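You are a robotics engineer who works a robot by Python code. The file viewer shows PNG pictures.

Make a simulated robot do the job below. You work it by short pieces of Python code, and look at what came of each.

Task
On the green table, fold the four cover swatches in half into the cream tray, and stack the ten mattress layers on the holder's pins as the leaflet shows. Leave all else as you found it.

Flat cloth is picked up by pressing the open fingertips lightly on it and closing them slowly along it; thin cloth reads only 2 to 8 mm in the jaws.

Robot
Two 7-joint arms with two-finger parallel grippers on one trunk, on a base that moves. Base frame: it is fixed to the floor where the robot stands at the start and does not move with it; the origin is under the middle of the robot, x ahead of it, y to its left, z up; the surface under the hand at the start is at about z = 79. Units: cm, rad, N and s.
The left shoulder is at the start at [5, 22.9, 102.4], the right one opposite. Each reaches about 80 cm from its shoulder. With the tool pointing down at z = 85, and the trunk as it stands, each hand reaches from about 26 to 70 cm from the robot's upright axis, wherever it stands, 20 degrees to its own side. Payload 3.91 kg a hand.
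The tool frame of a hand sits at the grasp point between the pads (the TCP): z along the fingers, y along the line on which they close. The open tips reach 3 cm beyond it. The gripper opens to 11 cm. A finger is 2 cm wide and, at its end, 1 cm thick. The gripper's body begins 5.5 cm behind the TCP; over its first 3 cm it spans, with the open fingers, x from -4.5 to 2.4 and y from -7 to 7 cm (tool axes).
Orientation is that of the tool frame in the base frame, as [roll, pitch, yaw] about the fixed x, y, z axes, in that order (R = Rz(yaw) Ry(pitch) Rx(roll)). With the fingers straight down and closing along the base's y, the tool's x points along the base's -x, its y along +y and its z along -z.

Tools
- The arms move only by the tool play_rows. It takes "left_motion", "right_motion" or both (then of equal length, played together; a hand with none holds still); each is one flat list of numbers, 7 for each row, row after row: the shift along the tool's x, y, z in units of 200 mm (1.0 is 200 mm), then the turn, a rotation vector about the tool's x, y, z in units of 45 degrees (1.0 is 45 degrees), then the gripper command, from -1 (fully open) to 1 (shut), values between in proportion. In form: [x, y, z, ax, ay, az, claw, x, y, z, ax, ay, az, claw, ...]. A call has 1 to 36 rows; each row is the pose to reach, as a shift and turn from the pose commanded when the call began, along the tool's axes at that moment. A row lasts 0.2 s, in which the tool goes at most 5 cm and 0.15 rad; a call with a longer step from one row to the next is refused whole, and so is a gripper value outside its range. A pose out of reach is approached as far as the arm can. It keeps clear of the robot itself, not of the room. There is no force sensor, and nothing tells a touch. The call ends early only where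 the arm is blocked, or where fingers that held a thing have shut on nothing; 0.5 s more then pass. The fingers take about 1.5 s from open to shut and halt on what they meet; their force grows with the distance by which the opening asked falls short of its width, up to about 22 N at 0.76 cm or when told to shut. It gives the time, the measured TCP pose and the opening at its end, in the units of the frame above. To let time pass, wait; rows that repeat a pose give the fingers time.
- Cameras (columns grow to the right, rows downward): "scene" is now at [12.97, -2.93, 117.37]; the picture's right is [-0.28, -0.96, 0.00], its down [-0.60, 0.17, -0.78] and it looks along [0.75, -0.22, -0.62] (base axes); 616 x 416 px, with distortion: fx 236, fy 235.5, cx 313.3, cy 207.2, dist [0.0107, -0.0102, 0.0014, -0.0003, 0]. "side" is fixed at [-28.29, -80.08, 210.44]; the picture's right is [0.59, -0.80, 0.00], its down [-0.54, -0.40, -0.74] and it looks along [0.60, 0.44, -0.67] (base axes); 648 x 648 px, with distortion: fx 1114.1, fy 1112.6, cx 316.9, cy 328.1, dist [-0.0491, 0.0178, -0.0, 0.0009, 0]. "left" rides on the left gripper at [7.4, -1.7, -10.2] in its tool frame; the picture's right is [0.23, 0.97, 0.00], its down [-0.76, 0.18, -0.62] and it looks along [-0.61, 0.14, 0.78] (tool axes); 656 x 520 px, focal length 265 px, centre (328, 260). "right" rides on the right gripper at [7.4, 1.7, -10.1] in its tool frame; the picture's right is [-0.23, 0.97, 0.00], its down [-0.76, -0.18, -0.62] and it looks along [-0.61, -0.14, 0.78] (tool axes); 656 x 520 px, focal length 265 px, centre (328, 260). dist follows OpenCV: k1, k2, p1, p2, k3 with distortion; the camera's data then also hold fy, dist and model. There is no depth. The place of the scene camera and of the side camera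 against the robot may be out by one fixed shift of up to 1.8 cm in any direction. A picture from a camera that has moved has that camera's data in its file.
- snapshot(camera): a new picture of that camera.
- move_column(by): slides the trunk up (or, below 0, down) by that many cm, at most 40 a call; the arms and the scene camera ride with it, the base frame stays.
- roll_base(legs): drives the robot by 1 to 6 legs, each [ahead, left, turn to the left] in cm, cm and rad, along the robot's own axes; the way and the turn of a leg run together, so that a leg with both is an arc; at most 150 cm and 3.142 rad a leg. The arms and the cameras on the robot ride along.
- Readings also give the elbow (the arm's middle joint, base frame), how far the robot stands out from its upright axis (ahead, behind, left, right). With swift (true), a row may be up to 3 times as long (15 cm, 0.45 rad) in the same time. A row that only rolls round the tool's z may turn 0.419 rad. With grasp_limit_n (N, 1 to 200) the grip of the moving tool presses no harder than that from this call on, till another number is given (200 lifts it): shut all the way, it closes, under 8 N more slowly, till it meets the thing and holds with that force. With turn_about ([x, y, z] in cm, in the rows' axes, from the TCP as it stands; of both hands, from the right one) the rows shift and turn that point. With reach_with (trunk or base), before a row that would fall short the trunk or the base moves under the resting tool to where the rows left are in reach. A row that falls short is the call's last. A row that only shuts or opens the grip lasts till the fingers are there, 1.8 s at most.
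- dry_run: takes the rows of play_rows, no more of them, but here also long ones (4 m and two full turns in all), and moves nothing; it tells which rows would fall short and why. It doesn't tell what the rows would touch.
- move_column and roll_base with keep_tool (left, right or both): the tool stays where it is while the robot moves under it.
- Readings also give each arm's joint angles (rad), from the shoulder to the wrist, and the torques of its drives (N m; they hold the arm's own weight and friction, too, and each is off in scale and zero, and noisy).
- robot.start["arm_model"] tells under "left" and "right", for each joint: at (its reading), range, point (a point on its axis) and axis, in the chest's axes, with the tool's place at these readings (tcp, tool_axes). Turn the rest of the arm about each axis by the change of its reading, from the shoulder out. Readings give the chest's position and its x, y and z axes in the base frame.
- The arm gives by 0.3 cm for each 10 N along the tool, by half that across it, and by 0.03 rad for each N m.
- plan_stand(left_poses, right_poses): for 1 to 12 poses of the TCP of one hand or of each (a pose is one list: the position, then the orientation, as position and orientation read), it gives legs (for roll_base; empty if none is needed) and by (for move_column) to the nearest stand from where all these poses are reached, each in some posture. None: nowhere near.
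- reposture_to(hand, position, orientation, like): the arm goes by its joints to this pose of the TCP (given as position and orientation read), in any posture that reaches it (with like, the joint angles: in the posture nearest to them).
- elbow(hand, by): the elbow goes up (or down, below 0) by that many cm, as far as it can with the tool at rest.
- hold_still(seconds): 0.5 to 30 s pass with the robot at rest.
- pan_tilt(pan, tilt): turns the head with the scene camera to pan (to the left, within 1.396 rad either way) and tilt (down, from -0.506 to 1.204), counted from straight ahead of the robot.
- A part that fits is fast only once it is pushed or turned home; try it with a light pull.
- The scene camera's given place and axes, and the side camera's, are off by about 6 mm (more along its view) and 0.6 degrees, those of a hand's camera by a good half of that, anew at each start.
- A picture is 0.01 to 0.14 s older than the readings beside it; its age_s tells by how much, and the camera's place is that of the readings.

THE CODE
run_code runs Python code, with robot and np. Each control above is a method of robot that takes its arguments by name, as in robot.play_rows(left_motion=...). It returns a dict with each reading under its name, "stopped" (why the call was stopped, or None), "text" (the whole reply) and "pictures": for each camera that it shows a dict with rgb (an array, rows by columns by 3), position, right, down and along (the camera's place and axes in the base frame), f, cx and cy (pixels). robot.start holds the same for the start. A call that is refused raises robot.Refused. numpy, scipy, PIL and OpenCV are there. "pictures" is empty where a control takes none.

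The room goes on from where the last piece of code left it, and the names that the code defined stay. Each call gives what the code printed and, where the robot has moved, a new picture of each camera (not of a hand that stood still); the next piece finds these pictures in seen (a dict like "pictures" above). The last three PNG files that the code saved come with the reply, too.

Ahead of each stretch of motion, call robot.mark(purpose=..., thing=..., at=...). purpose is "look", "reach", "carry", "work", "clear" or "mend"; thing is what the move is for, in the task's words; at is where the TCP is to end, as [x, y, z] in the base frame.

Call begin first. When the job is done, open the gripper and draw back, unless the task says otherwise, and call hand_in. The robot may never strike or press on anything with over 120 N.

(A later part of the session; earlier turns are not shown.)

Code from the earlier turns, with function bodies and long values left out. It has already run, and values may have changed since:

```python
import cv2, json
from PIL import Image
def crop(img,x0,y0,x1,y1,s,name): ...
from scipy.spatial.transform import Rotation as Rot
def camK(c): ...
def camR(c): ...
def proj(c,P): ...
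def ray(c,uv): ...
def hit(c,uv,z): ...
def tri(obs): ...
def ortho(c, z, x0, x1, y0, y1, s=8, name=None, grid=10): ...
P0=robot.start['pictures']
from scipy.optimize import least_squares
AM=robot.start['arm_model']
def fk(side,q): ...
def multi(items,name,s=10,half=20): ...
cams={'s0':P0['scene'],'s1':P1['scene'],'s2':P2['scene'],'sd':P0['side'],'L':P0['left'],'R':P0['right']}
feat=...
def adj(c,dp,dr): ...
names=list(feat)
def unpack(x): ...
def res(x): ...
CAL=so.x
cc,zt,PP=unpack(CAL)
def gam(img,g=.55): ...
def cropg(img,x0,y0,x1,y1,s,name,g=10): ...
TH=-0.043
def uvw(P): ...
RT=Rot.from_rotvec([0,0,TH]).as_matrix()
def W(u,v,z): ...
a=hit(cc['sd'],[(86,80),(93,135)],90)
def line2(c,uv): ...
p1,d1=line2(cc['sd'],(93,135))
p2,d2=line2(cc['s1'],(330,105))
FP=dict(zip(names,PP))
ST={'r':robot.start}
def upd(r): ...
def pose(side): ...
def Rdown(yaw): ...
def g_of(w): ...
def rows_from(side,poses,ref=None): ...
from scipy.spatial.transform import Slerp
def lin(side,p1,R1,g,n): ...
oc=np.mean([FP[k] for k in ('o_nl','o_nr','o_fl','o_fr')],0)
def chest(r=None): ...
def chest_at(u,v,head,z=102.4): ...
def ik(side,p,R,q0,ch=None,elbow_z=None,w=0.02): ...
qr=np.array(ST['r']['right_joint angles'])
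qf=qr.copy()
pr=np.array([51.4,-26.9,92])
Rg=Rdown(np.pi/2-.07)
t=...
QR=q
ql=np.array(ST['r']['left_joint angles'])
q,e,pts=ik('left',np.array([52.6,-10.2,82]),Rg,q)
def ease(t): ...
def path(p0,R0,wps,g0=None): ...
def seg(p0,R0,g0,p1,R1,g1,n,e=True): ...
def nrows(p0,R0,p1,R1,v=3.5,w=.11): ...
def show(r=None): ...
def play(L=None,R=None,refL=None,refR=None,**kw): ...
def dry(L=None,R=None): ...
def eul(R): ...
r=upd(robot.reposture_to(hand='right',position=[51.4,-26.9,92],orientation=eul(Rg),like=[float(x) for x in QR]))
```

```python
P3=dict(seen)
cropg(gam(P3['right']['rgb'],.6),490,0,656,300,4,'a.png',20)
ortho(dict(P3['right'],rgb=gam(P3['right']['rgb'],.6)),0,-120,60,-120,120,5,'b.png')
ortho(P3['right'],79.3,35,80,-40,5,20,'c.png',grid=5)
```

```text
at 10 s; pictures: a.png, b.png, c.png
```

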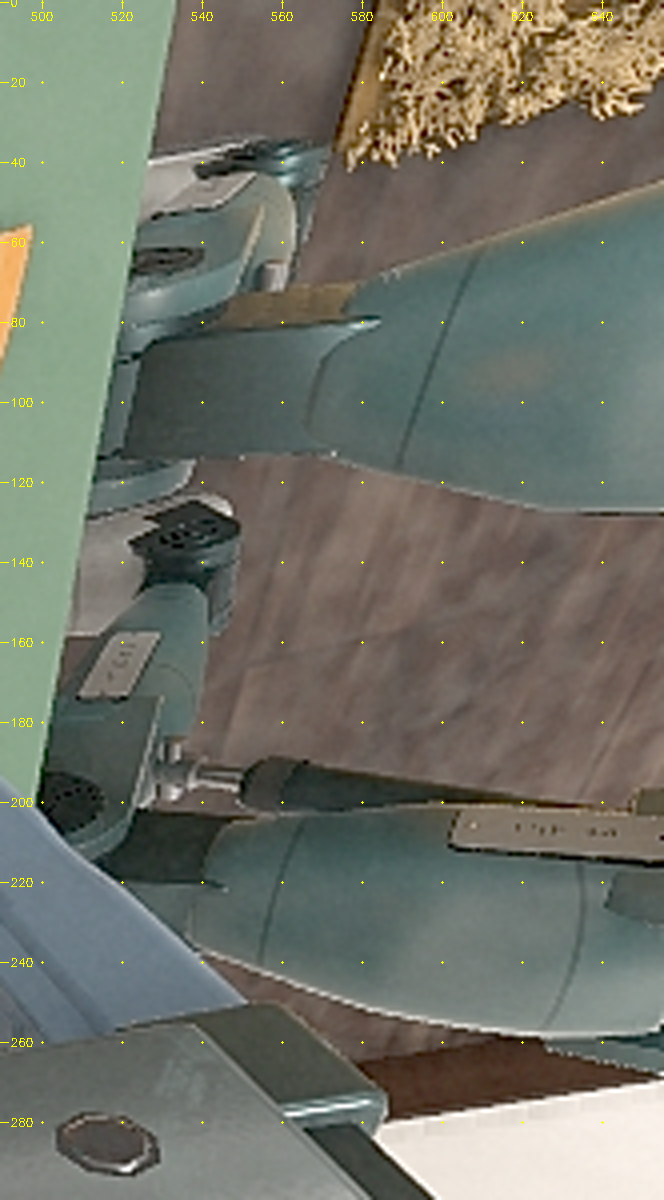

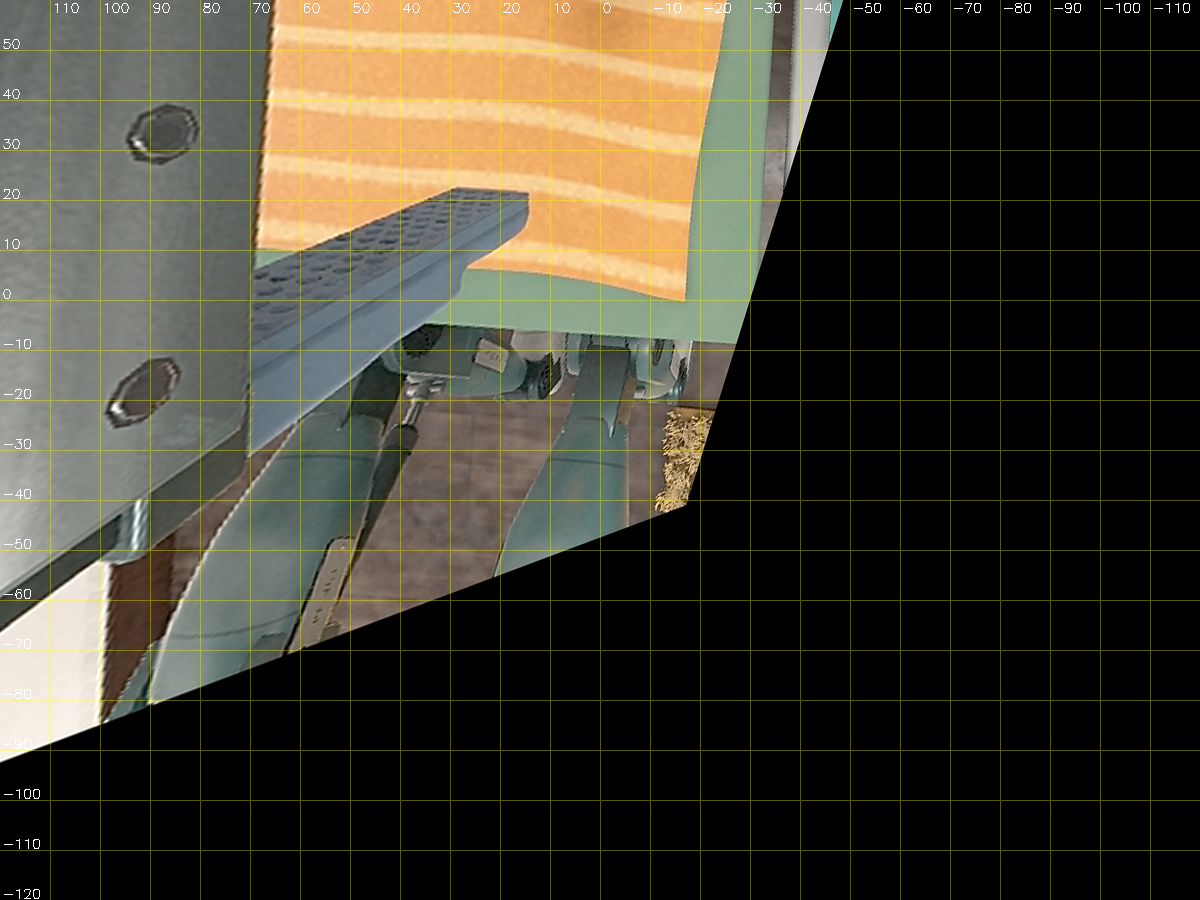

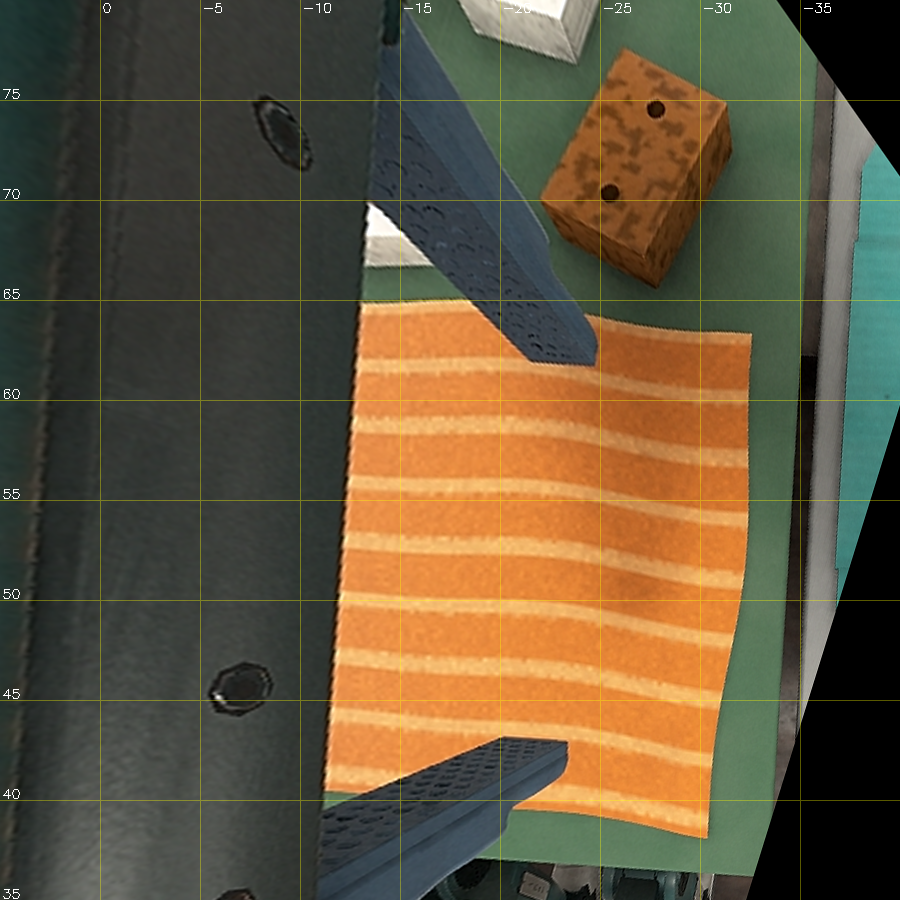

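```python
robot.mark(purpose='reach',thing='orange cover swatch',at=[52.6,-9.9,82.2])
pl,Rl=pose('left');pr,Rr_=pose('right')
tl=np.array([52.6,-9.6,88.]);tr=np.array([51.6,-26.7,88.])
n=16
# left turns first, so that its camera comes in last
Lp=seg(pl,Rl,-1,tl,Rg,g_of(6),n); Rp=seg(pr,Rr_,-1,tr,Rg,g_of(6),n)
print(dry(Lp,Rp))
r=play(Lp,Rp);show()
```

```text
every row is in reach
left [52.923 -7.302 87.97 ] [-3.138  0.002 -1.642] w 5.89 elb [ 33.935  15.974 106.88 ]
   q [ 1.733 -0.209 -1.714  0.801  1.803 -1.555  2.496] tau [15.84  0.51  3.44 -1.5  -0.13 -0.08  0.31]
right [ 52.611 -24.481  87.99 ] [ 3.14   0.    -1.637] w 6.0 elb [ 28.759 -42.403 109.9  ]
   q [ 1.937  0.791 -1.969  1.522  1.836 -1.456 -0.84 ] tau [13.73 -1.31  6.16 -1.78  0.04  0.03  0.01]
t 13.8 chest [  0.02    0.001 102.4  ] head 0.043 out [58.0, 30.0, 30.0, 50.0] stopped None
at 14 s; pictures: scene, right, left, side
```

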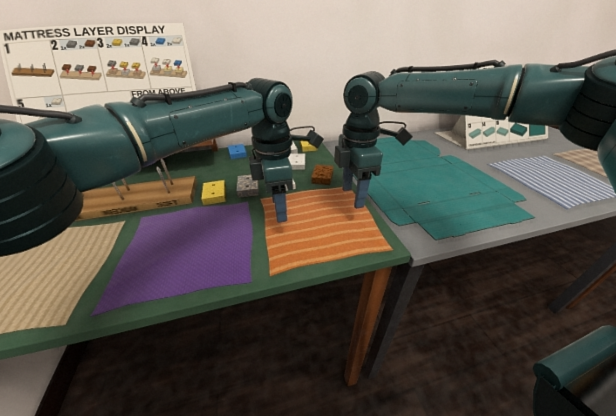

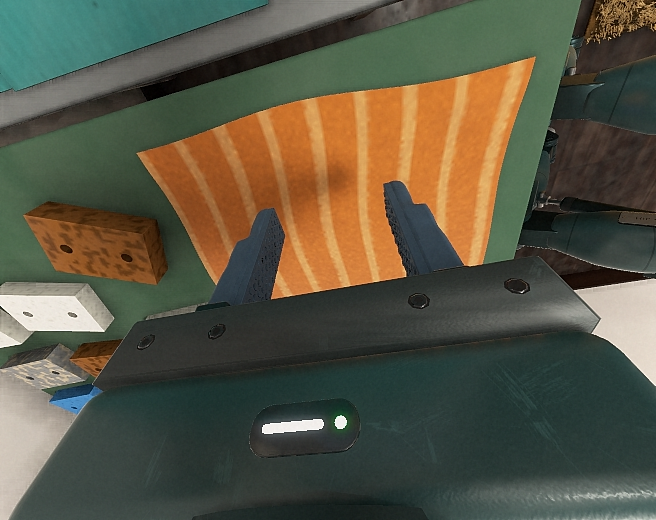

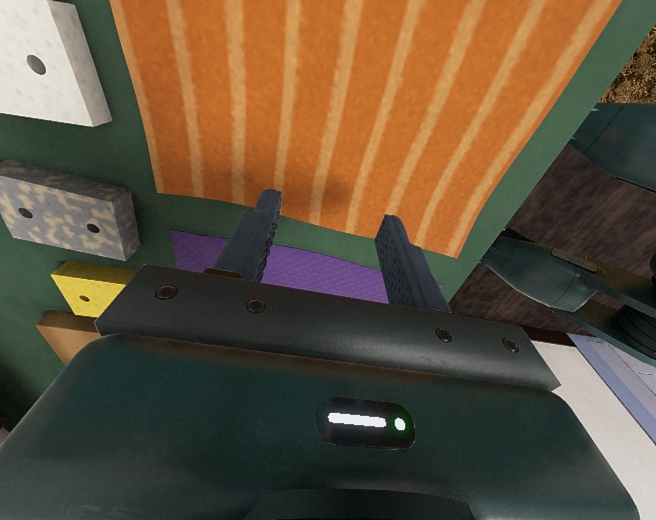

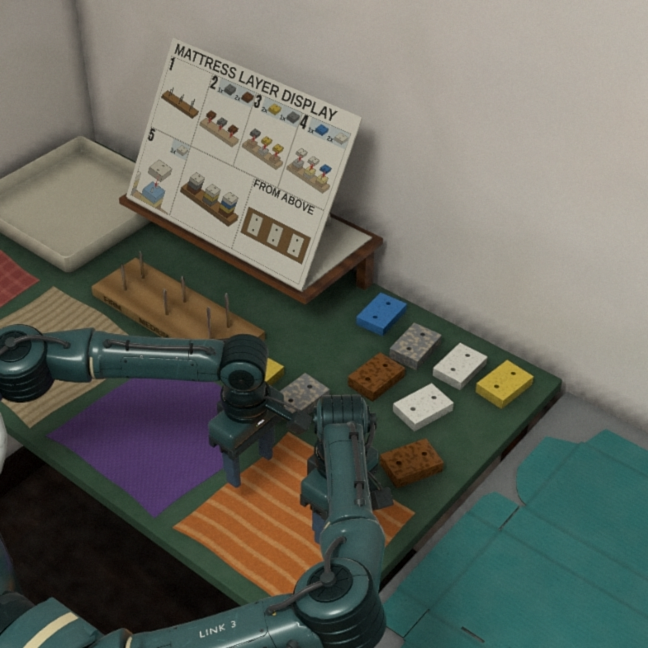

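```python
P4=dict(seen); R4=ST['r']
def tiles(items,name,s=8,half=22,ncol=4,g=5):
    T=[]
    for img,(u,v) in items:
        pad=cv2.copyMakeBorder(img,half,half,half,half,cv2.BORDER_CONSTANT)
        u=int(round(u));v=int(round(v))
        t=cv2.resize(pad[v:v+2*half+1,u:u+2*half+1],None,fx=s,fy=s,interpolation=cv2.INTER_CUBIC)
        for x in range(u-half,u+half+1):
            for y in range(v-half,v+half+1):
                if x%g==0 and y%g==0:
                    cv2.circle(t,(int((x-u+half+.5)*s),int((y-v+half+.5)*s)),1,(255,255,0) if (x%10==0 and y%10==0) else (0,200,200),-1)
            if x%10==0: cv2.putText(t,str(x),(int((x-u+half+.5)*s)-12,11),0,.38,(255,255,255),1)
        for y in range(v-half,v+half+1):
            if y%10==0: cv2.putText(t,str(y),(0,int((y-v+half+.5)*s)+4),0,.38,(255,255,255),1)
        t[-1]=255;t[:,-1]=255
        T.append(t)
    while len(T)%ncol: T.append(np.zeros_like(T[0]))
    Image.fromarray(np.vstack([np.hstack(T[i:i+ncol]) for i in range(0,len(T),ncol)])).save(name)
tiles([(P3['right']['rgb'],(234,230)),(P3['right']['rgb'],(440,185)),(P4['right']['rgb'],(272,222)),(P4['right']['rgb'],(392,195)),
       (P0['left']['rgb'],(224,195)),(P0['left']['rgb'],(425,238)),(P4['left']['rgb'],(272,205)),(P4['left']['rgb'],(387,229))],'a.png')
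tiles([(P3['right']['rgb'],(167,140)),(P3['right']['rgb'],(497,57)),(P4['right']['rgb'],(137,153)),(P4['right']['rgb'],(535,57)),
       (P4['left']['rgb'],(157,193)),(P4['left']['rgb'],(459,258)),(P4['left']['rgb'],(170,230)),(P4['scene']['rgb'],(270,274))],'b.png',half=12,s=12)
```

```text
at 14 s; pictures: a.png, b.png
```

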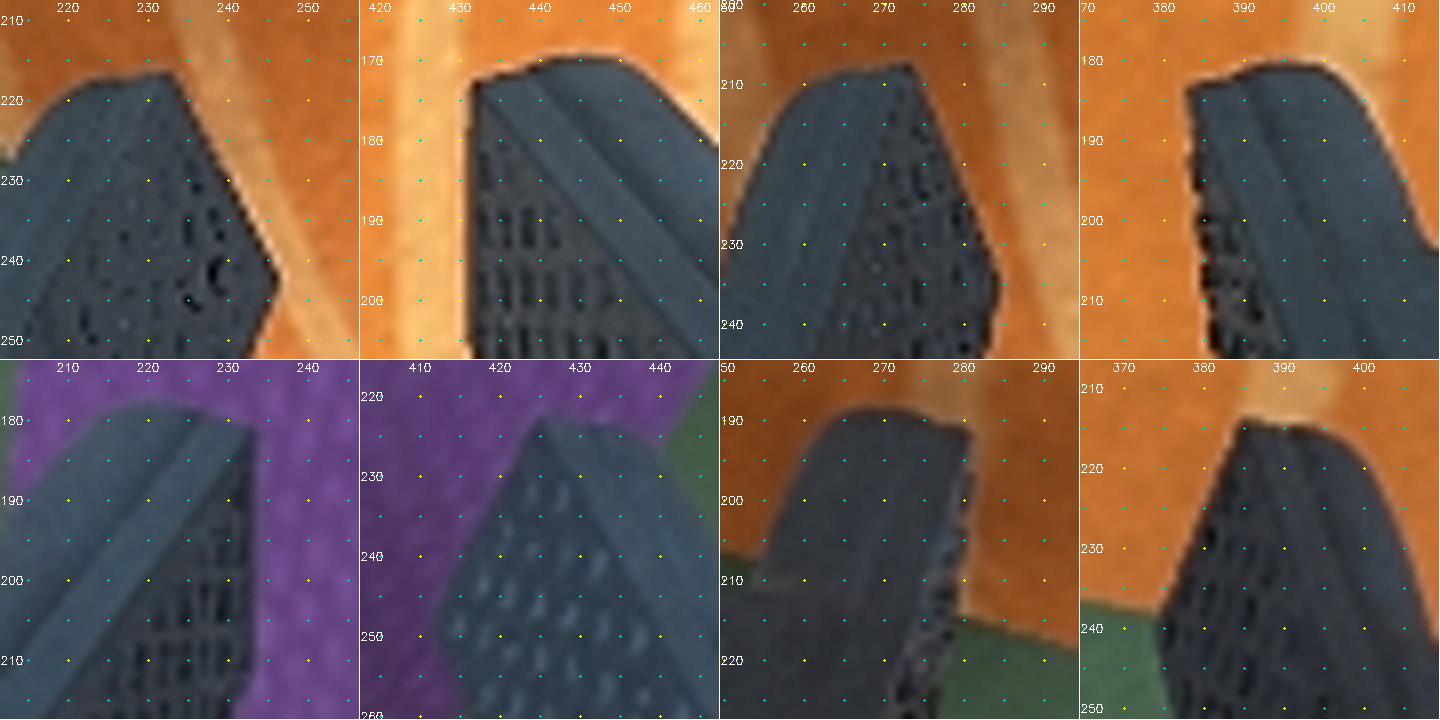

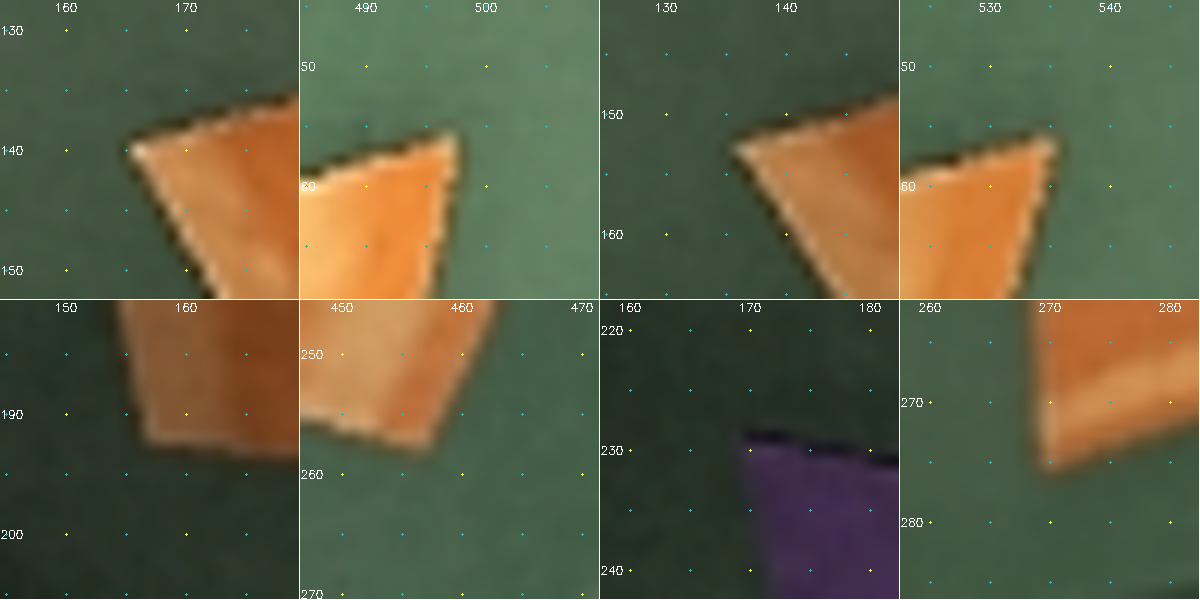

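```python
def rpose(r,side): return np.array(r[side+'_position'],float),Rot.from_euler('xyz',r[side+'_orientation']).as_matrix()
HE0={}
for side in ('left','right'):
    ps=[];Rs=[]
    for r,P in ((robot.start,P0),(R4,P4)):
        p,R=rpose(r,side);c=P[side];ps.append(R.T@(c['position']-p));Rs.append(camR(c)@R)
    print(ps)
    HE0[side]=dict(position=np.mean(ps,0),f=264.6,cx=328.,cy=260.)
    HE0[side]['right'],HE0[side]['down'],HE0[side]['along']=Rot.from_matrix(Rs).mean().as_matrix()
tips={'right':[(11.01,-1,1,(233.2,216.3)),(11.01,-1,-1,(246.5,242.5)),(11.01,1,1,(431.3,172.7)),(6.0,-1,1,(273.5,207.3)),(6.0,-1,-1,(284.7,234.5)),(6.0,1,1,(382.7,183.3))],
'left':[(11.01,-1,1,(233.5,181.3)),(11.01,1,1,(425.2,222.3)),(11.01,1,-1,(412,248.5)),(5.89,-1,1,(281.2,191.0)),(5.89,1,1,(384.5,213.6)),(5.89,1,-1,(374,240.5))]}
cams.update({'R3':P3['right'],'R4':P4['right'],'L4':P4['left']})
feat['o_fr'].update({'R3':(165,139.5),'R4':(135.2,152.5)});feat['o_nr'].update({'R3':(497.7,55.6),'R4':(535.8,55.7)})
feat['o_fl']['L4']=(156.5,192.5);feat['o_nl']['L4']=(457.3,258.3);feat['p_fr']['L4']=(169.3,229)
def hcam(c,side,he,dp=np.zeros(3),dr=np.zeros(3)):
    # true hand camera from a told one; he: 6 mount corrections; dp,dr: arm error
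    R0=camR(HE0[side]); Rt=camR(c).T@R0; pt=np.array(c['position'])-Rt@HE0[side]['position']
    m=adj(HE0[side],he[:3],he[3:]); Rt=Rot.from_rotvec(dr).as_matrix()@Rt; pt=pt+dp
    c2=dict(c);c2['position']=pt+Rt@m['position'];c2['right'],c2['down'],c2['along']=camR(m)@Rt.T
    return c2
def unpack2(x):
    cc={}
    for k in ('s0','s1','s2'): cc[k]=adj(cams[k],x[0:3]+x[3:6]@camR(cams[k]),x[6:9])
    cc['sd']=adj(cams['sd'],x[9:12],x[12:15])
    hl,hr=x[15:21],x[21:27]; e=x[27:51].reshape(4,6)
    cc['L']=hcam(cams['L'],'left',hl,e[0,:3],e[0,3:]);cc['R']=hcam(cams['R'],'right',hr,e[1,:3],e[1,3:])
    cc['L4']=hcam(cams['L4'],'left',hl,e[2,:3],e[2,3:])
    for k in('R3','R4'): cc[k]=hcam(cams[k],'right',hr,e[3,:3],e[3,3:])
    return cc,x[51],x[52],x[53],x[54:].reshape(-1,2)
sig2=np.r_[[1.]*3,[.5]*3,[.008]*3,[1.3]*3,[.008]*3,([.25]*3+[.004]*3)*2,([.2]*3+[.004]*3)*4]
def res2(x):
    cc,z,hw,tz,P=unpack2(x); r=[]
    for n,p in zip(names,P):
        for k,uv in feat[n].items(): r+=list((proj(cc[k],[*p,z])[0]-uv)/.5)
    for side,he in (('left',x[15:21]),('right',x[21:27])):
        m=adj(HE0[side],he[:3],he[3:])
        for w,sy,sx,uv in tips[side]: r+=list((proj(m,[sx*hw,sy*w/2,tz])[0]-uv)/.5)
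    return np.r_[r,x[:51]/sig2,(z-79.2)/.6,(hw-1)/.2,(tz-3)/.1]
x0=np.r_[CAL[:15],np.zeros(36),79.3,1,3,PP.ravel()]
so=least_squares(res2,x0);C2=so.x
print(C2[:51].reshape(-1,3),C2[51:54]);print(np.abs(so.fun).max(),np.sqrt((so.fun**2).mean()))
cov=np.linalg.inv(so.jac.T@so.jac);print('sd',np.sqrt(np.diag(cov))[15:54])
cc,zt,hw,tz,PP=unpack2(C2);FP=dict(zip(names,PP))
for n in names: print(n,FP[n])
HE={'left':C2[15:21],'right':C2[21:27]}
a=ortho(hcam(P4['left'],'left',HE['left']),zt-C2[41],36,70,-36,0,16,None,grid=5)
b=ortho(hcam(P4['right'],'right',HE['right']),zt-C2[47],36,70,-36,0,16,None,grid=5)
Image.fromarray(np.hstack([a,b])).save('a.png')
```

```text
[array([  7.325,  -1.713, -10.267]), array([  7.353,  -1.796, -10.288])]
[array([  7.558,   1.752, -10.07 ]), array([  7.457,   1.847, -10.087])]
[[-0.221 -0.476 -1.756]
 [-0.015  0.245 -0.168]
 [ 0.004  0.003 -0.002]
 [-0.601 -0.969 -0.078]
 [ 0.003 -0.005 -0.001]
 [ 0.056 -0.125 -0.158]
 [ 0.     0.     0.002]
 [-0.492 -0.346 -0.209]
 [ 0.003 -0.001 -0.001]
 [-0.064 -0.169 -0.026]
 [ 0.001 -0.001  0.001]
 [-0.117  0.216  0.119]
 [ 0.002  0.001  0.002]
 [ 0.138 -0.189 -0.071]
 [-0.001 -0.003  0.002]
 [ 0.066  0.184  0.007]
 [ 0.002  0.    -0.   ]] [79.594  0.944  3.053]
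1.9660826685866704 0.5516741004514457
sd [0.053 0.052 0.094 0.003 0.003 0.002 0.05  0.055 0.093 0.003 0.003 0.002 0.123 0.15  0.125 0.003 0.004 0.003 0.139 0.139 0.147 0.004 0.004 0.003
 0.132 0.12  0.122 0.004 0.004 0.003 0.13  0.135 0.136 0.004 0.004 0.003 0.172 0.011 0.086]
o_nl [40.374 -4.639]
o_nr [ 38.536 -29.607]
o_fl [65.648 -6.751]
o_fr [ 63.745 -31.846]
p_nr [40.163 -1.411]
p_nl [42.005 23.587]
p_fr [65.392 -3.487]
b_nr [41.718 26.83 ]
b_nl [43.457 51.716]
b_fl [68.894 49.713]
r_fr [68.507 52.957]
at 14 s; pictures: a.png
```

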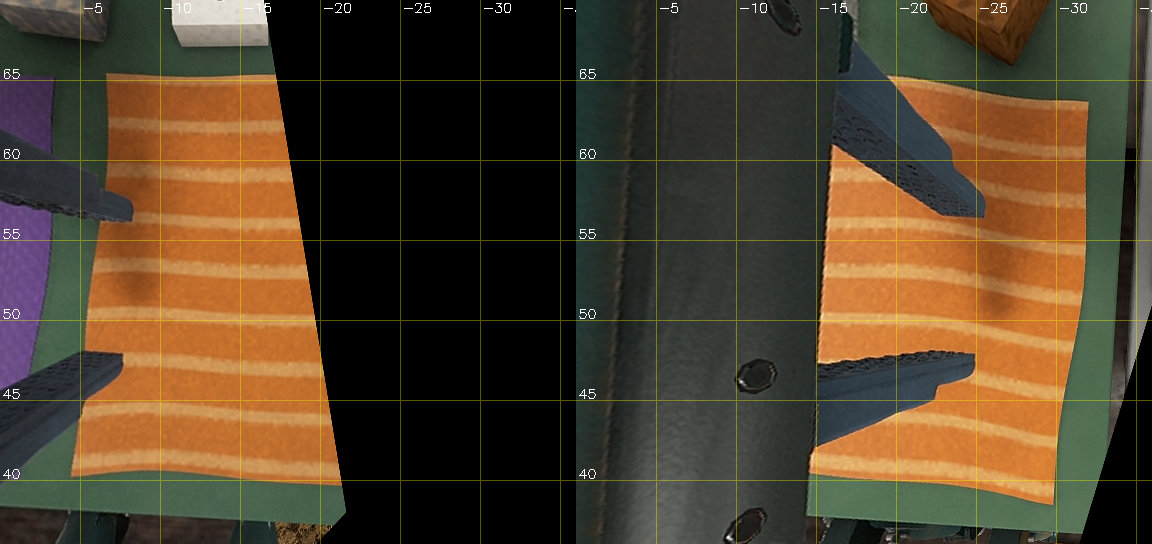

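```python
def jac_force(side,r=None):
    # unit upward force at the TCP -> joint torques (N m per N)
    r=r or ST['r'];q=np.array(r[side+'_joint angles']);J=[]
    t0=fk(side,q)[0]
    for i in range(7):
        d=np.zeros(7);d[i]=1e-4;J.append((fk(side,q+d)[0]-t0)/1e-4/100)
    return np.array(J)
pl,Rl=pose('left');pr,Rr_=pose('right')
Rg=Rdown(np.pi/2-.075);g=g_of(6)
tl=np.array([52.9,-9.8,83.1]);tr=np.array([51.5,-26.8,83.1])
r=play(seg(pl,Rl,g,tl,Rg,g,4),seg(pr,Rr_,g,tr,Rg,g,4));show()
ra=r
def zrows(dz,g,n): return [x for k in range(1,n+1) for x in (0,0,dz*k/n/20,0,0,0,g)]
for i in range(2):
    r=upd(robot.play_rows(left_motion=zrows(.4,g,2),right_motion=zrows(.4,g,2)));show()
    for s in('left','right'):
        J=jac_force(s)[:,2];d=np.array(r[s+'_joint torques'])-np.array(ra[s+'_joint torques']);print(s,'Fz',-(J@d)/(J@J))
```

```text
left [53.283 -7.536 83.1  ] [ 3.138 -0.002 -1.644] w 5.89 elb [ 34.076  15.489 104.12 ]
   q [ 1.641 -0.227 -1.738  0.766  1.756 -1.494  2.478] tau [16.06  0.53  2.93 -1.21 -0.15 -0.1   0.34]
right [ 52.622 -24.501  83.04 ] [-3.135 -0.004 -1.646] w 6.0 elb [ 29.243 -42.482 108.2  ]
   q [ 1.864  0.791 -2.016  1.541  1.782 -1.346 -0.815] tau [13.99 -1.6   6.47 -0.95  0.03 -0.05  0.05]
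t 15.1 chest [ -0.001   0.02  102.31 ] head 0.043 out [59.0, 30.0, 30.0, 50.0] stopped None
left [53.293 -7.536 83.08 ] [ 3.137 -0.003 -1.642] w 5.89 elb [ 34.07   15.399 103.99 ]
   q [ 1.637 -0.229 -1.737  0.761  1.754 -1.494  2.477] tau [11.95 -0.55  2.21 -1.02 -0.19 -0.01  0.23]
right [ 52.631 -24.49   82.88 ] [-3.135 -0.004 -1.644] w 5.98 elb [ 29.239 -42.382 108.11 ]
   q [ 1.859  0.789 -2.014  1.539  1.778 -1.344 -0.815] tau [11.75 -1.89  5.65 -1.06  0.16 -0.01 -0.01]
t 15.8 chest [ -0.051   0.028 102.33 ] head 0.043 out [59.0, 30.0, 30.0, 50.0] stopped None
left Fz 7.776696443459686
right Fz 4.082315392766136
left [53.293 -7.536 83.07 ] [ 3.137 -0.005 -1.642] w 5.89 elb [ 34.08   15.399 103.91 ]
   q [ 1.635 -0.23  -1.737  0.756  1.752 -1.494  2.473] tau [ 9.24 -0.59  1.34 -0.75 -0.14 -0.1   0.27]
right [ 52.631 -24.48   82.86 ] [-3.136 -0.003 -1.644] w 5.97 elb [ 29.349 -42.378 108.   ]
   q [ 1.855  0.787 -2.012  1.534  1.78  -1.346 -0.819] tau [ 8.63 -2.09  4.23 -0.28  0.26  0.29  0.04]
t 16.4 chest [ -0.131   0.024 102.36 ] head 0.04290000000033333 out [59.0, 30.0, 30.0, 50.0] stopped None
left Fz 13.175941514600563
right Fz 10.248304001420149
at 16 s; pictures: scene, right, left, side
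```

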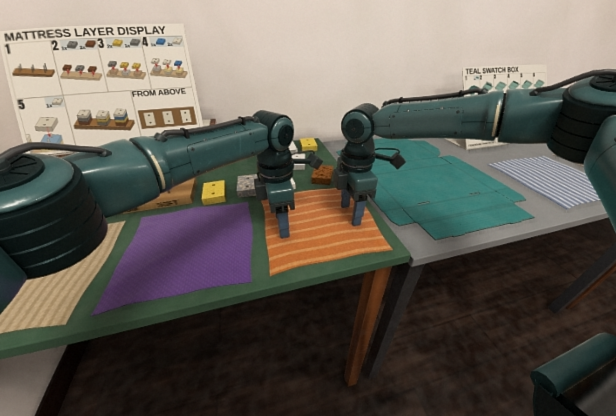

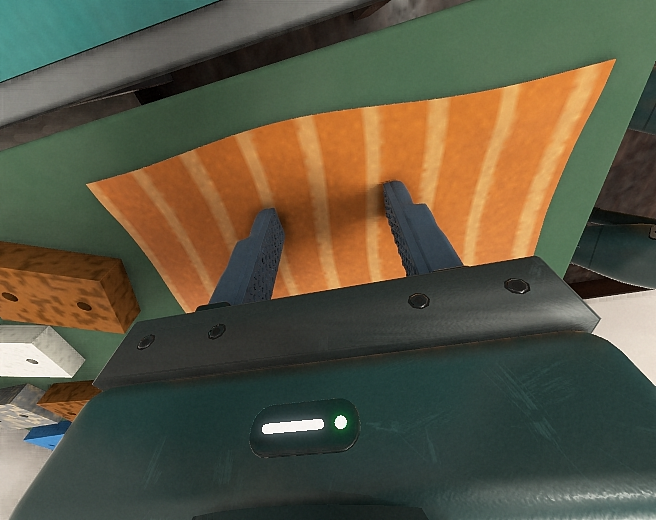

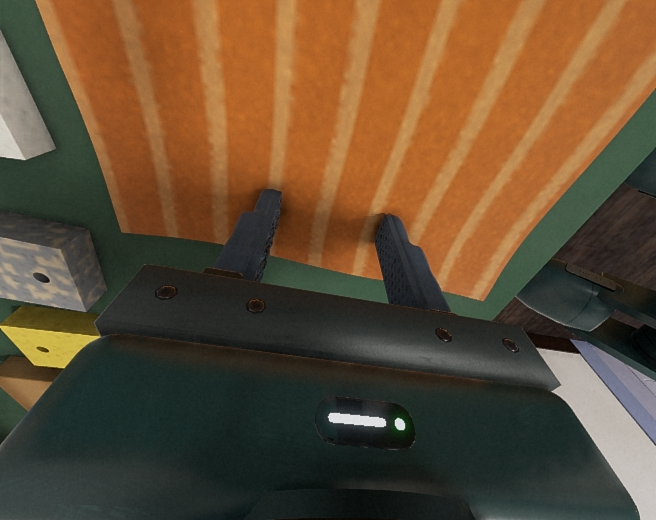

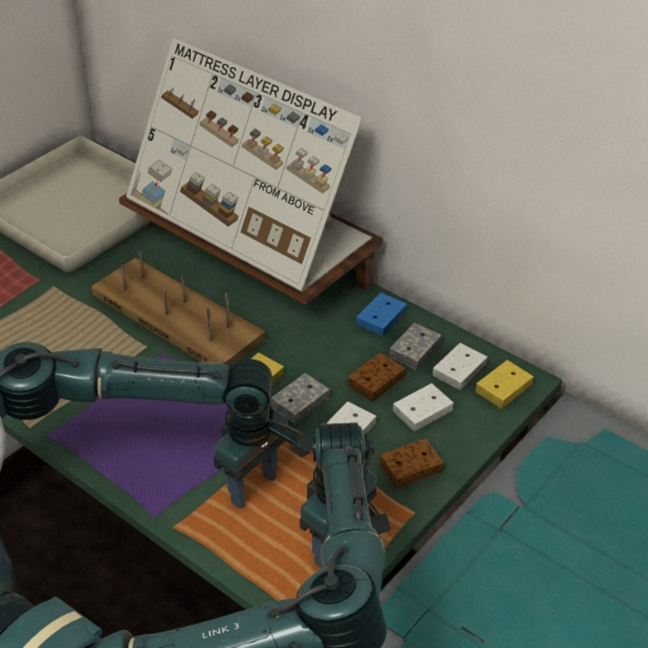

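```python
robot.mark(purpose='work',thing='orange cover swatch: pinch its middle line',at=[51.5,-26.8,82.9])
def pinch(w0,upL=0,upR=0,n=12):
    Ls=[];Rs=[]
    for k in range(1,n+3):
        g=g_of(max(0,w0*(1-k/n)))
        Ls+=[0,0,-upL/20,0,0,0,g];Rs+=[0,0,-upR/20,0,0,0,g]
    return upd(robot.play_rows(left_motion=Ls,right_motion=Rs))
r=pinch(6,.3,.15);show()
```

```text
left [53.196 -7.6   83.08 ] [ 3.134  0.    -1.644] w 4.34 elb [ 34.07   15.379 103.98 ]
   q [ 1.637 -0.232 -1.733  0.761  1.751 -1.501  2.478] tau [14.6   0.48  3.08 -1.17 -0.21  0.25  0.35]
right [ 52.529 -24.445  82.87 ] [-3.141  0.    -1.646] w 4.42 elb [ 29.249 -42.392 108.02 ]
   q [ 1.857  0.789 -2.009  1.538  1.784 -1.351 -0.815] tau [12.71 -1.02  5.77 -1.53 -0.34  0.33  0.1 ]
t 18.0 chest [ -0.02    0.009 102.29 ] head 0.043 out [59.0, 30.0, 30.0, 50.0] stopped stopped in row 3 (left hand): the held thing left the tool; the commanded pose is now the measured one
at 18 s; pictures: scene, right, left, side
```

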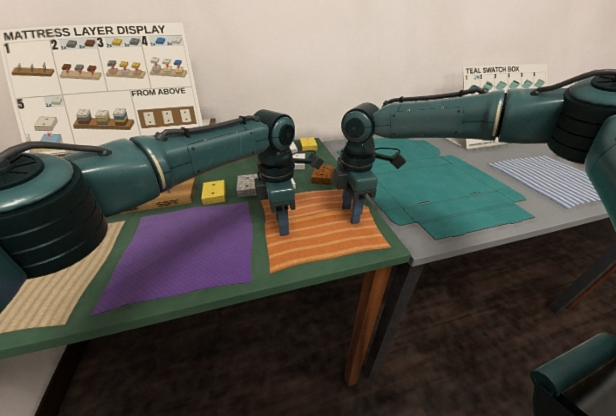

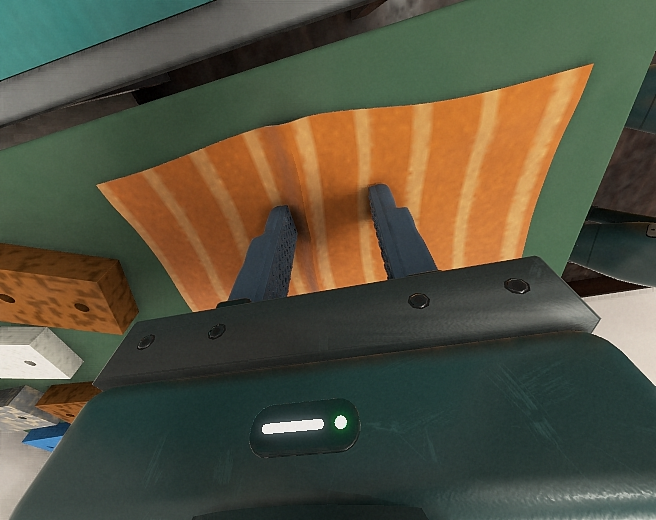

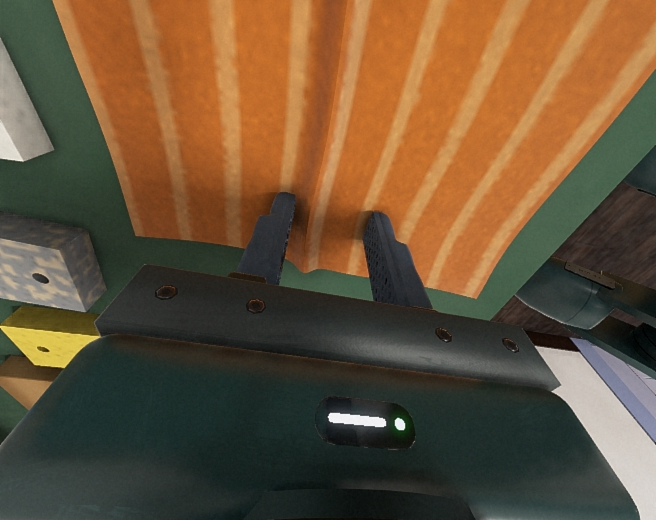

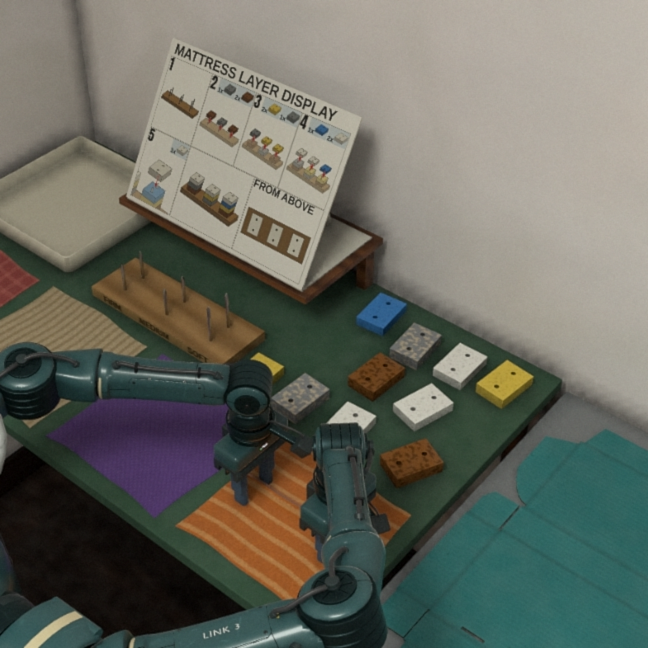

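```python
r=pinch(4.4,-.2,-.2,n=9);show()
```

```text
left [53.207 -7.63  83.07 ] [ 3.136 -0.002 -1.644] w 0.29 elb [ 34.065  15.278 103.9  ]
   q [ 1.635 -0.232 -1.731  0.757  1.747 -1.501  2.477] tau [13.48  0.12  2.58 -1.   -0.02 -0.08  0.32]
right [ 52.538 -24.414  82.85 ] [-3.14  -0.004 -1.646] w 0.29 elb [ 29.368 -42.357 107.99 ]
   q [ 1.854  0.789 -2.007  1.538  1.778 -1.351 -0.813] tau [11.52 -1.33  4.94 -0.87 -0.01  0.12  0.03]
t 21.3 chest [ -0.061   0.017 102.32 ] head 0.043 out [59.0, 30.0, 30.0, 50.0] stopped None
at 21 s; pictures: scene, right, left, side
```

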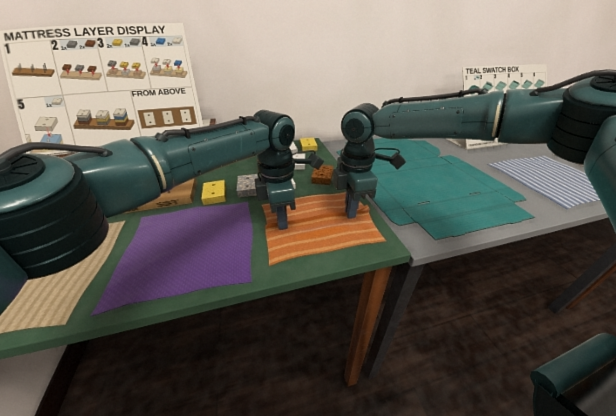

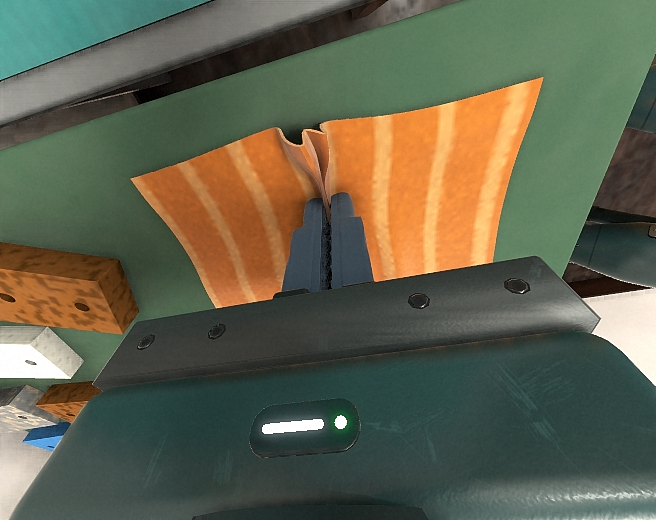

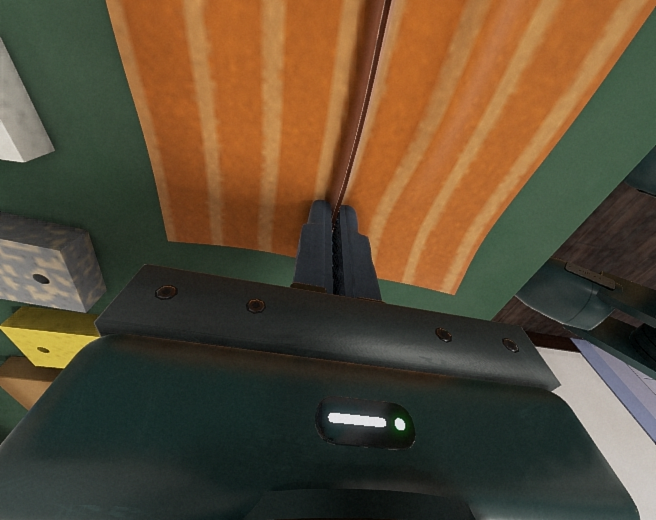

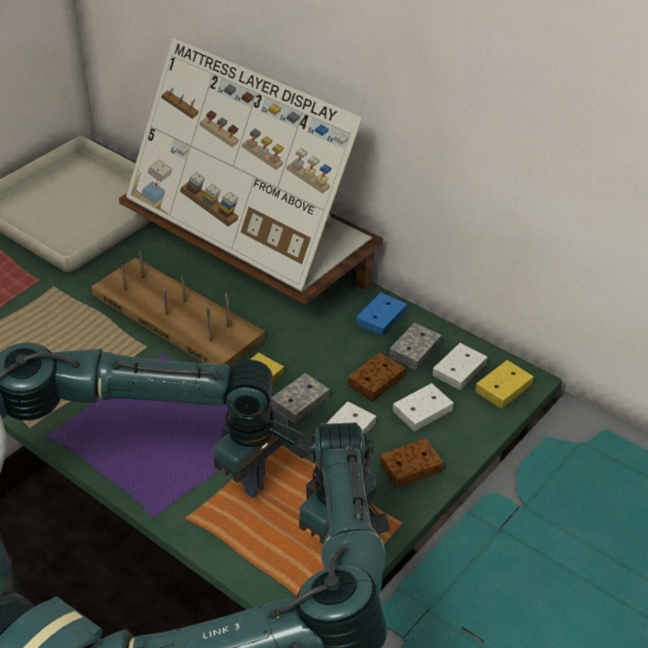

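```python
P5=dict(seen)
a=cv2.resize(gam(P5['right']['rgb'])[100:260,250:410],None,fx=4,fy=4,interpolation=cv2.INTER_CUBIC)
b=cv2.resize(gam(P5['left']['rgb'])[100:260,270:430],None,fx=4,fy=4,interpolation=cv2.INTER_CUBIC)
Image.fromarray(np.hstack([a,b])).save('a.png')
crop(P5['scene']['rgb'],250,170,400,280,8,'b.png')
def Rcl(tilt,yaw=0):
    # cloth grip in the room frame: closing along u, camera to the right, fingers tilted ahead by tilt
    return RT@Rot.from_rotvec([0,0,yaw]).as_matrix()@Rot.from_rotvec([0,-tilt,0]).as_matrix()@Rdown(np.pi/2)
def tcp_from_tip(u,v,z,R): return W(u,v,z)-3.0*R[:,2]
print(Rcl(.5)[:,2])
for stand in [(20,33,.436),(20,36,.436),(22,34,.436),(20,36,.35),(22,33,.5),(24,34,.436)]:
    ch=chest_at(*stand);print(stand)
    for (u,z,t) in [(89,92,.7),(86,92,.7),(76,81.5,.45)]:
        R=Rcl(t);out=[]
        for s,v in(('left',76.5),('right',59.5)):
            q,e,pts=ik(s,tcp_from_tip(u,v,z,R),R,np.array(ST['r'][s+'_joint angles']),ch)
            out.append((round(e,2),round(np.linalg.norm(pts[5]-pts[1]),1),uvw(pts[3]).round(1),q.round(2)))
        print('  ',u,z,t,out)
```

```text
[ 0.479 -0.021 -0.878]
(20, 33, 0.436)
   89 92 0.7 [(np.float64(2.05), np.float64(61.1), array([ 44.1,  65.9, 105.2]), array([ 1.65, -0.04, -1.35,  0.13,  1.56, -0.94,  1.26])), (np.float64(0.0), np.float64(61.1), array([ 55.6,  36.5, 106.5]), array([ 1.75, -0.31, -2.12,  0.22,  1.6 , -1.21, -0.54]))]
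   86 92 0.7 [(np.float64(0.0), np.float64(60.9), array([ 43. ,  68.7, 105.7]), array([ 1.68,  0.06, -1.59,  0.29,  1.77, -0.99,  1.33])), (np.float64(0.0), np.float64(59.1), array([ 58. ,  32.9, 110.1]), array([ 1.86, -0.16, -2.07,  0.65,  1.51, -1.24, -0.28]))]
   76 81.5 0.45 [(np.float64(0.0), np.float64(55.6), array([ 36.5,  78.2, 103.2]), array([ 1.61,  0.43, -1.69,  0.99,  1.6 , -1.05,  1.71])), (np.float64(0.0), np.float64(55.5), array([ 59.9,  30.9, 108. ]), array([ 1.78, -0.08, -2.02,  1.  ,  1.55, -1.27, -0.03]))]
(20, 36, 0.436)
   89 92 0.7 [(np.float64(1.34), np.float64(61.1), array([ 44.5,  67.5, 105.4]), array([ 1.65, -0.09, -1.37,  0.13,  1.55, -0.96,  1.31])), (np.float64(0.0), np.float64(58.9), array([ 59.5,  33.7, 110.2]), array([ 1.86, -0.08, -2.07,  0.67,  1.5 , -1.2 , -0.33]))]
   86 92 0.7 [(np.float64(0.0), np.float64(60.0), array([ 42.1,  73.5, 106. ]), array([ 1.69,  0.12, -1.61,  0.52,  1.68, -0.96,  1.53])), (np.float64(0.0), np.float64(56.9), array([ 60. ,  32. , 111.7]), array([ 1.91, -0.02, -2.05,  0.88,  1.45, -1.25, -0.19]))]
   76 81.5 0.45 [(np.float64(0.0), np.float64(54.5), array([ 36.8,  80.9, 103.6]), array([ 1.62,  0.41, -1.71,  1.07,  1.56, -1.05,  1.82])), (np.float64(0.0), np.float64(53.1), array([ 61.4,  30.8, 108.9]), array([ 1.81,  0.04, -2.  ,  1.17,  1.5 , -1.27,  0.03]))]
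(22, 34, 0.436)
   89 92 0.7 [(np.float64(0.32), np.float64(61.1), array([ 46.1,  66.8, 105.6]), array([ 1.67, -0.05, -1.51,  0.13,  1.73, -0.99,  1.26])), (np.float64(0.0), np.float64(59.0), array([ 60.5,  33.1, 110.1]), array([ 1.86, -0.13, -2.07,  0.66,  1.5 , -1.23, -0.3 ]))]
   86 92 0.7 [(np.float64(0.0), np.float64(58.7), array([ 41.9,  74.8, 106. ]), array([ 1.69,  0.25, -1.61,  0.69,  1.64, -0.96,  1.58])), (np.float64(0.0), np.float64(57.1), array([ 61. ,  31.6, 111.7]), array([ 1.91, -0.08, -2.05,  0.86,  1.46, -1.27, -0.16]))]
   76 81.5 0.45 [(np.float64(0.0), np.float64(53.3), array([ 36.8,  80.7, 103.6]), array([ 1.62,  0.5 , -1.71,  1.15,  1.56, -1.05,  1.81])), (np.float64(0.0), np.float64(53.5), array([ 62.5,  30.7, 108.8]), array([ 1.81, -0.03, -2.  ,  1.14,  1.51, -1.29,  0.06]))]
(20, 36, 0.35)
   89 92 0.7 [(np.float64(0.0), np.float64(60.8), array([ 45.5,  70.8, 105.8]), array([ 1.68,  0.1 , -1.62,  0.32,  1.74, -0.97,  1.42])), (np.float64(0.0), np.float64(60.9), array([ 55.6,  36.4, 107.3]), array([ 1.78, -0.31, -2.09,  0.32,  1.59, -1.19, -0.52]))]
   86 92 0.7 [(np.float64(0.0), np.float64(58.0), array([ 41.9,  77.2, 106.3]), array([ 1.71,  0.33, -1.63,  0.77,  1.6 , -0.95,  1.68])), (np.float64(0.0), np.float64(58.8), array([ 57.3,  33.2, 110.3]), array([ 1.87, -0.19, -2.05,  0.68,  1.51, -1.22, -0.3 ]))]
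   76 81.5 0.45 [(np.float64(0.0), np.float64(52.5), array([ 37.1,  82.7, 103.9]), array([ 1.64,  0.57, -1.73,  1.21,  1.53, -1.05,  1.89])), (np.float64(0.0), np.float64(55.0), array([ 59.2,  31.2, 108.2]), array([ 1.79, -0.1 , -2.  ,  1.04,  1.53, -1.26, -0.05]))]
(22, 33, 0.5)
   89 92 0.7 [(np.float64(1.74), np.float64(61.1), array([ 44.6,  65.7, 105.3]), array([ 1.65, -0.1 , -1.39,  0.13,  1.61, -0.95,  1.25])), (np.float64(0.0), np.float64(58.3), array([ 61.9,  32.4, 110.7]), array([ 1.88, -0.05, -2.08,  0.74,  1.48, -1.25, -0.24]))]
   86 92 0.7 [(np.float64(0.0), np.float64(60.5), array([ 42.6,  70.1, 105.8]), array([ 1.68,  0.06, -1.58,  0.41,  1.74, -0.98,  1.39])), (np.float64(0.0), np.float64(56.4), array([ 62.3,  31.2, 112.1]), array([ 1.92, -0.01, -2.05,  0.92,  1.44, -1.29, -0.11]))]
   76 81.5 0.45 [(np.float64(0.0), np.float64(55.2), array([ 36.5,  78.3, 103.3]), array([ 1.61,  0.39, -1.69,  1.02,  1.59, -1.05,  1.72])), (np.float64(0.0), np.float64(52.9), array([ 63.6,  30.6, 109. ]), array([ 1.81,  0.03, -2.01,  1.18,  1.51, -1.3 ,  0.1 ]))]
(24, 34, 0.436)
   89 92 0.7 [(np.float64(0.0), np.float64(59.7), array([ 45.1,  73.1, 105.9]), array([ 1.69,  0.18, -1.6 ,  0.57,  1.68, -0.96,  1.51])), (np.float64(0.0), np.float64(57.7), array([ 62.9,  32. , 111.2]), array([ 1.89, -0.09, -2.05,  0.8 ,  1.47, -1.25, -0.2 ]))]
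   86 92 0.7 [(np.float64(0.0), np.float64(56.9), array([ 41.9,  77.4, 106.2]), array([ 1.7 ,  0.35, -1.61,  0.88,  1.59, -0.95,  1.69])), (np.float64(0.0), np.float64(55.9), array([ 63.1,  30.9, 112.4]), array([ 1.93, -0.06, -2.03,  0.97,  1.44, -1.3 , -0.08]))]
   76 81.5 0.45 [(np.float64(0.0), np.float64(51.5), array([ 37. ,  82.1, 103.8]), array([ 1.63,  0.57, -1.72,  1.27,  1.53, -1.05,  1.86])), (np.float64(0.0), np.float64(52.4), array([ 64.4,  30.6, 109.3]), array([ 1.82, -0.03, -1.99,  1.21,  1.5 , -1.3 ,  0.13]))]
at 21 s; pictures: a.png, b.png
```

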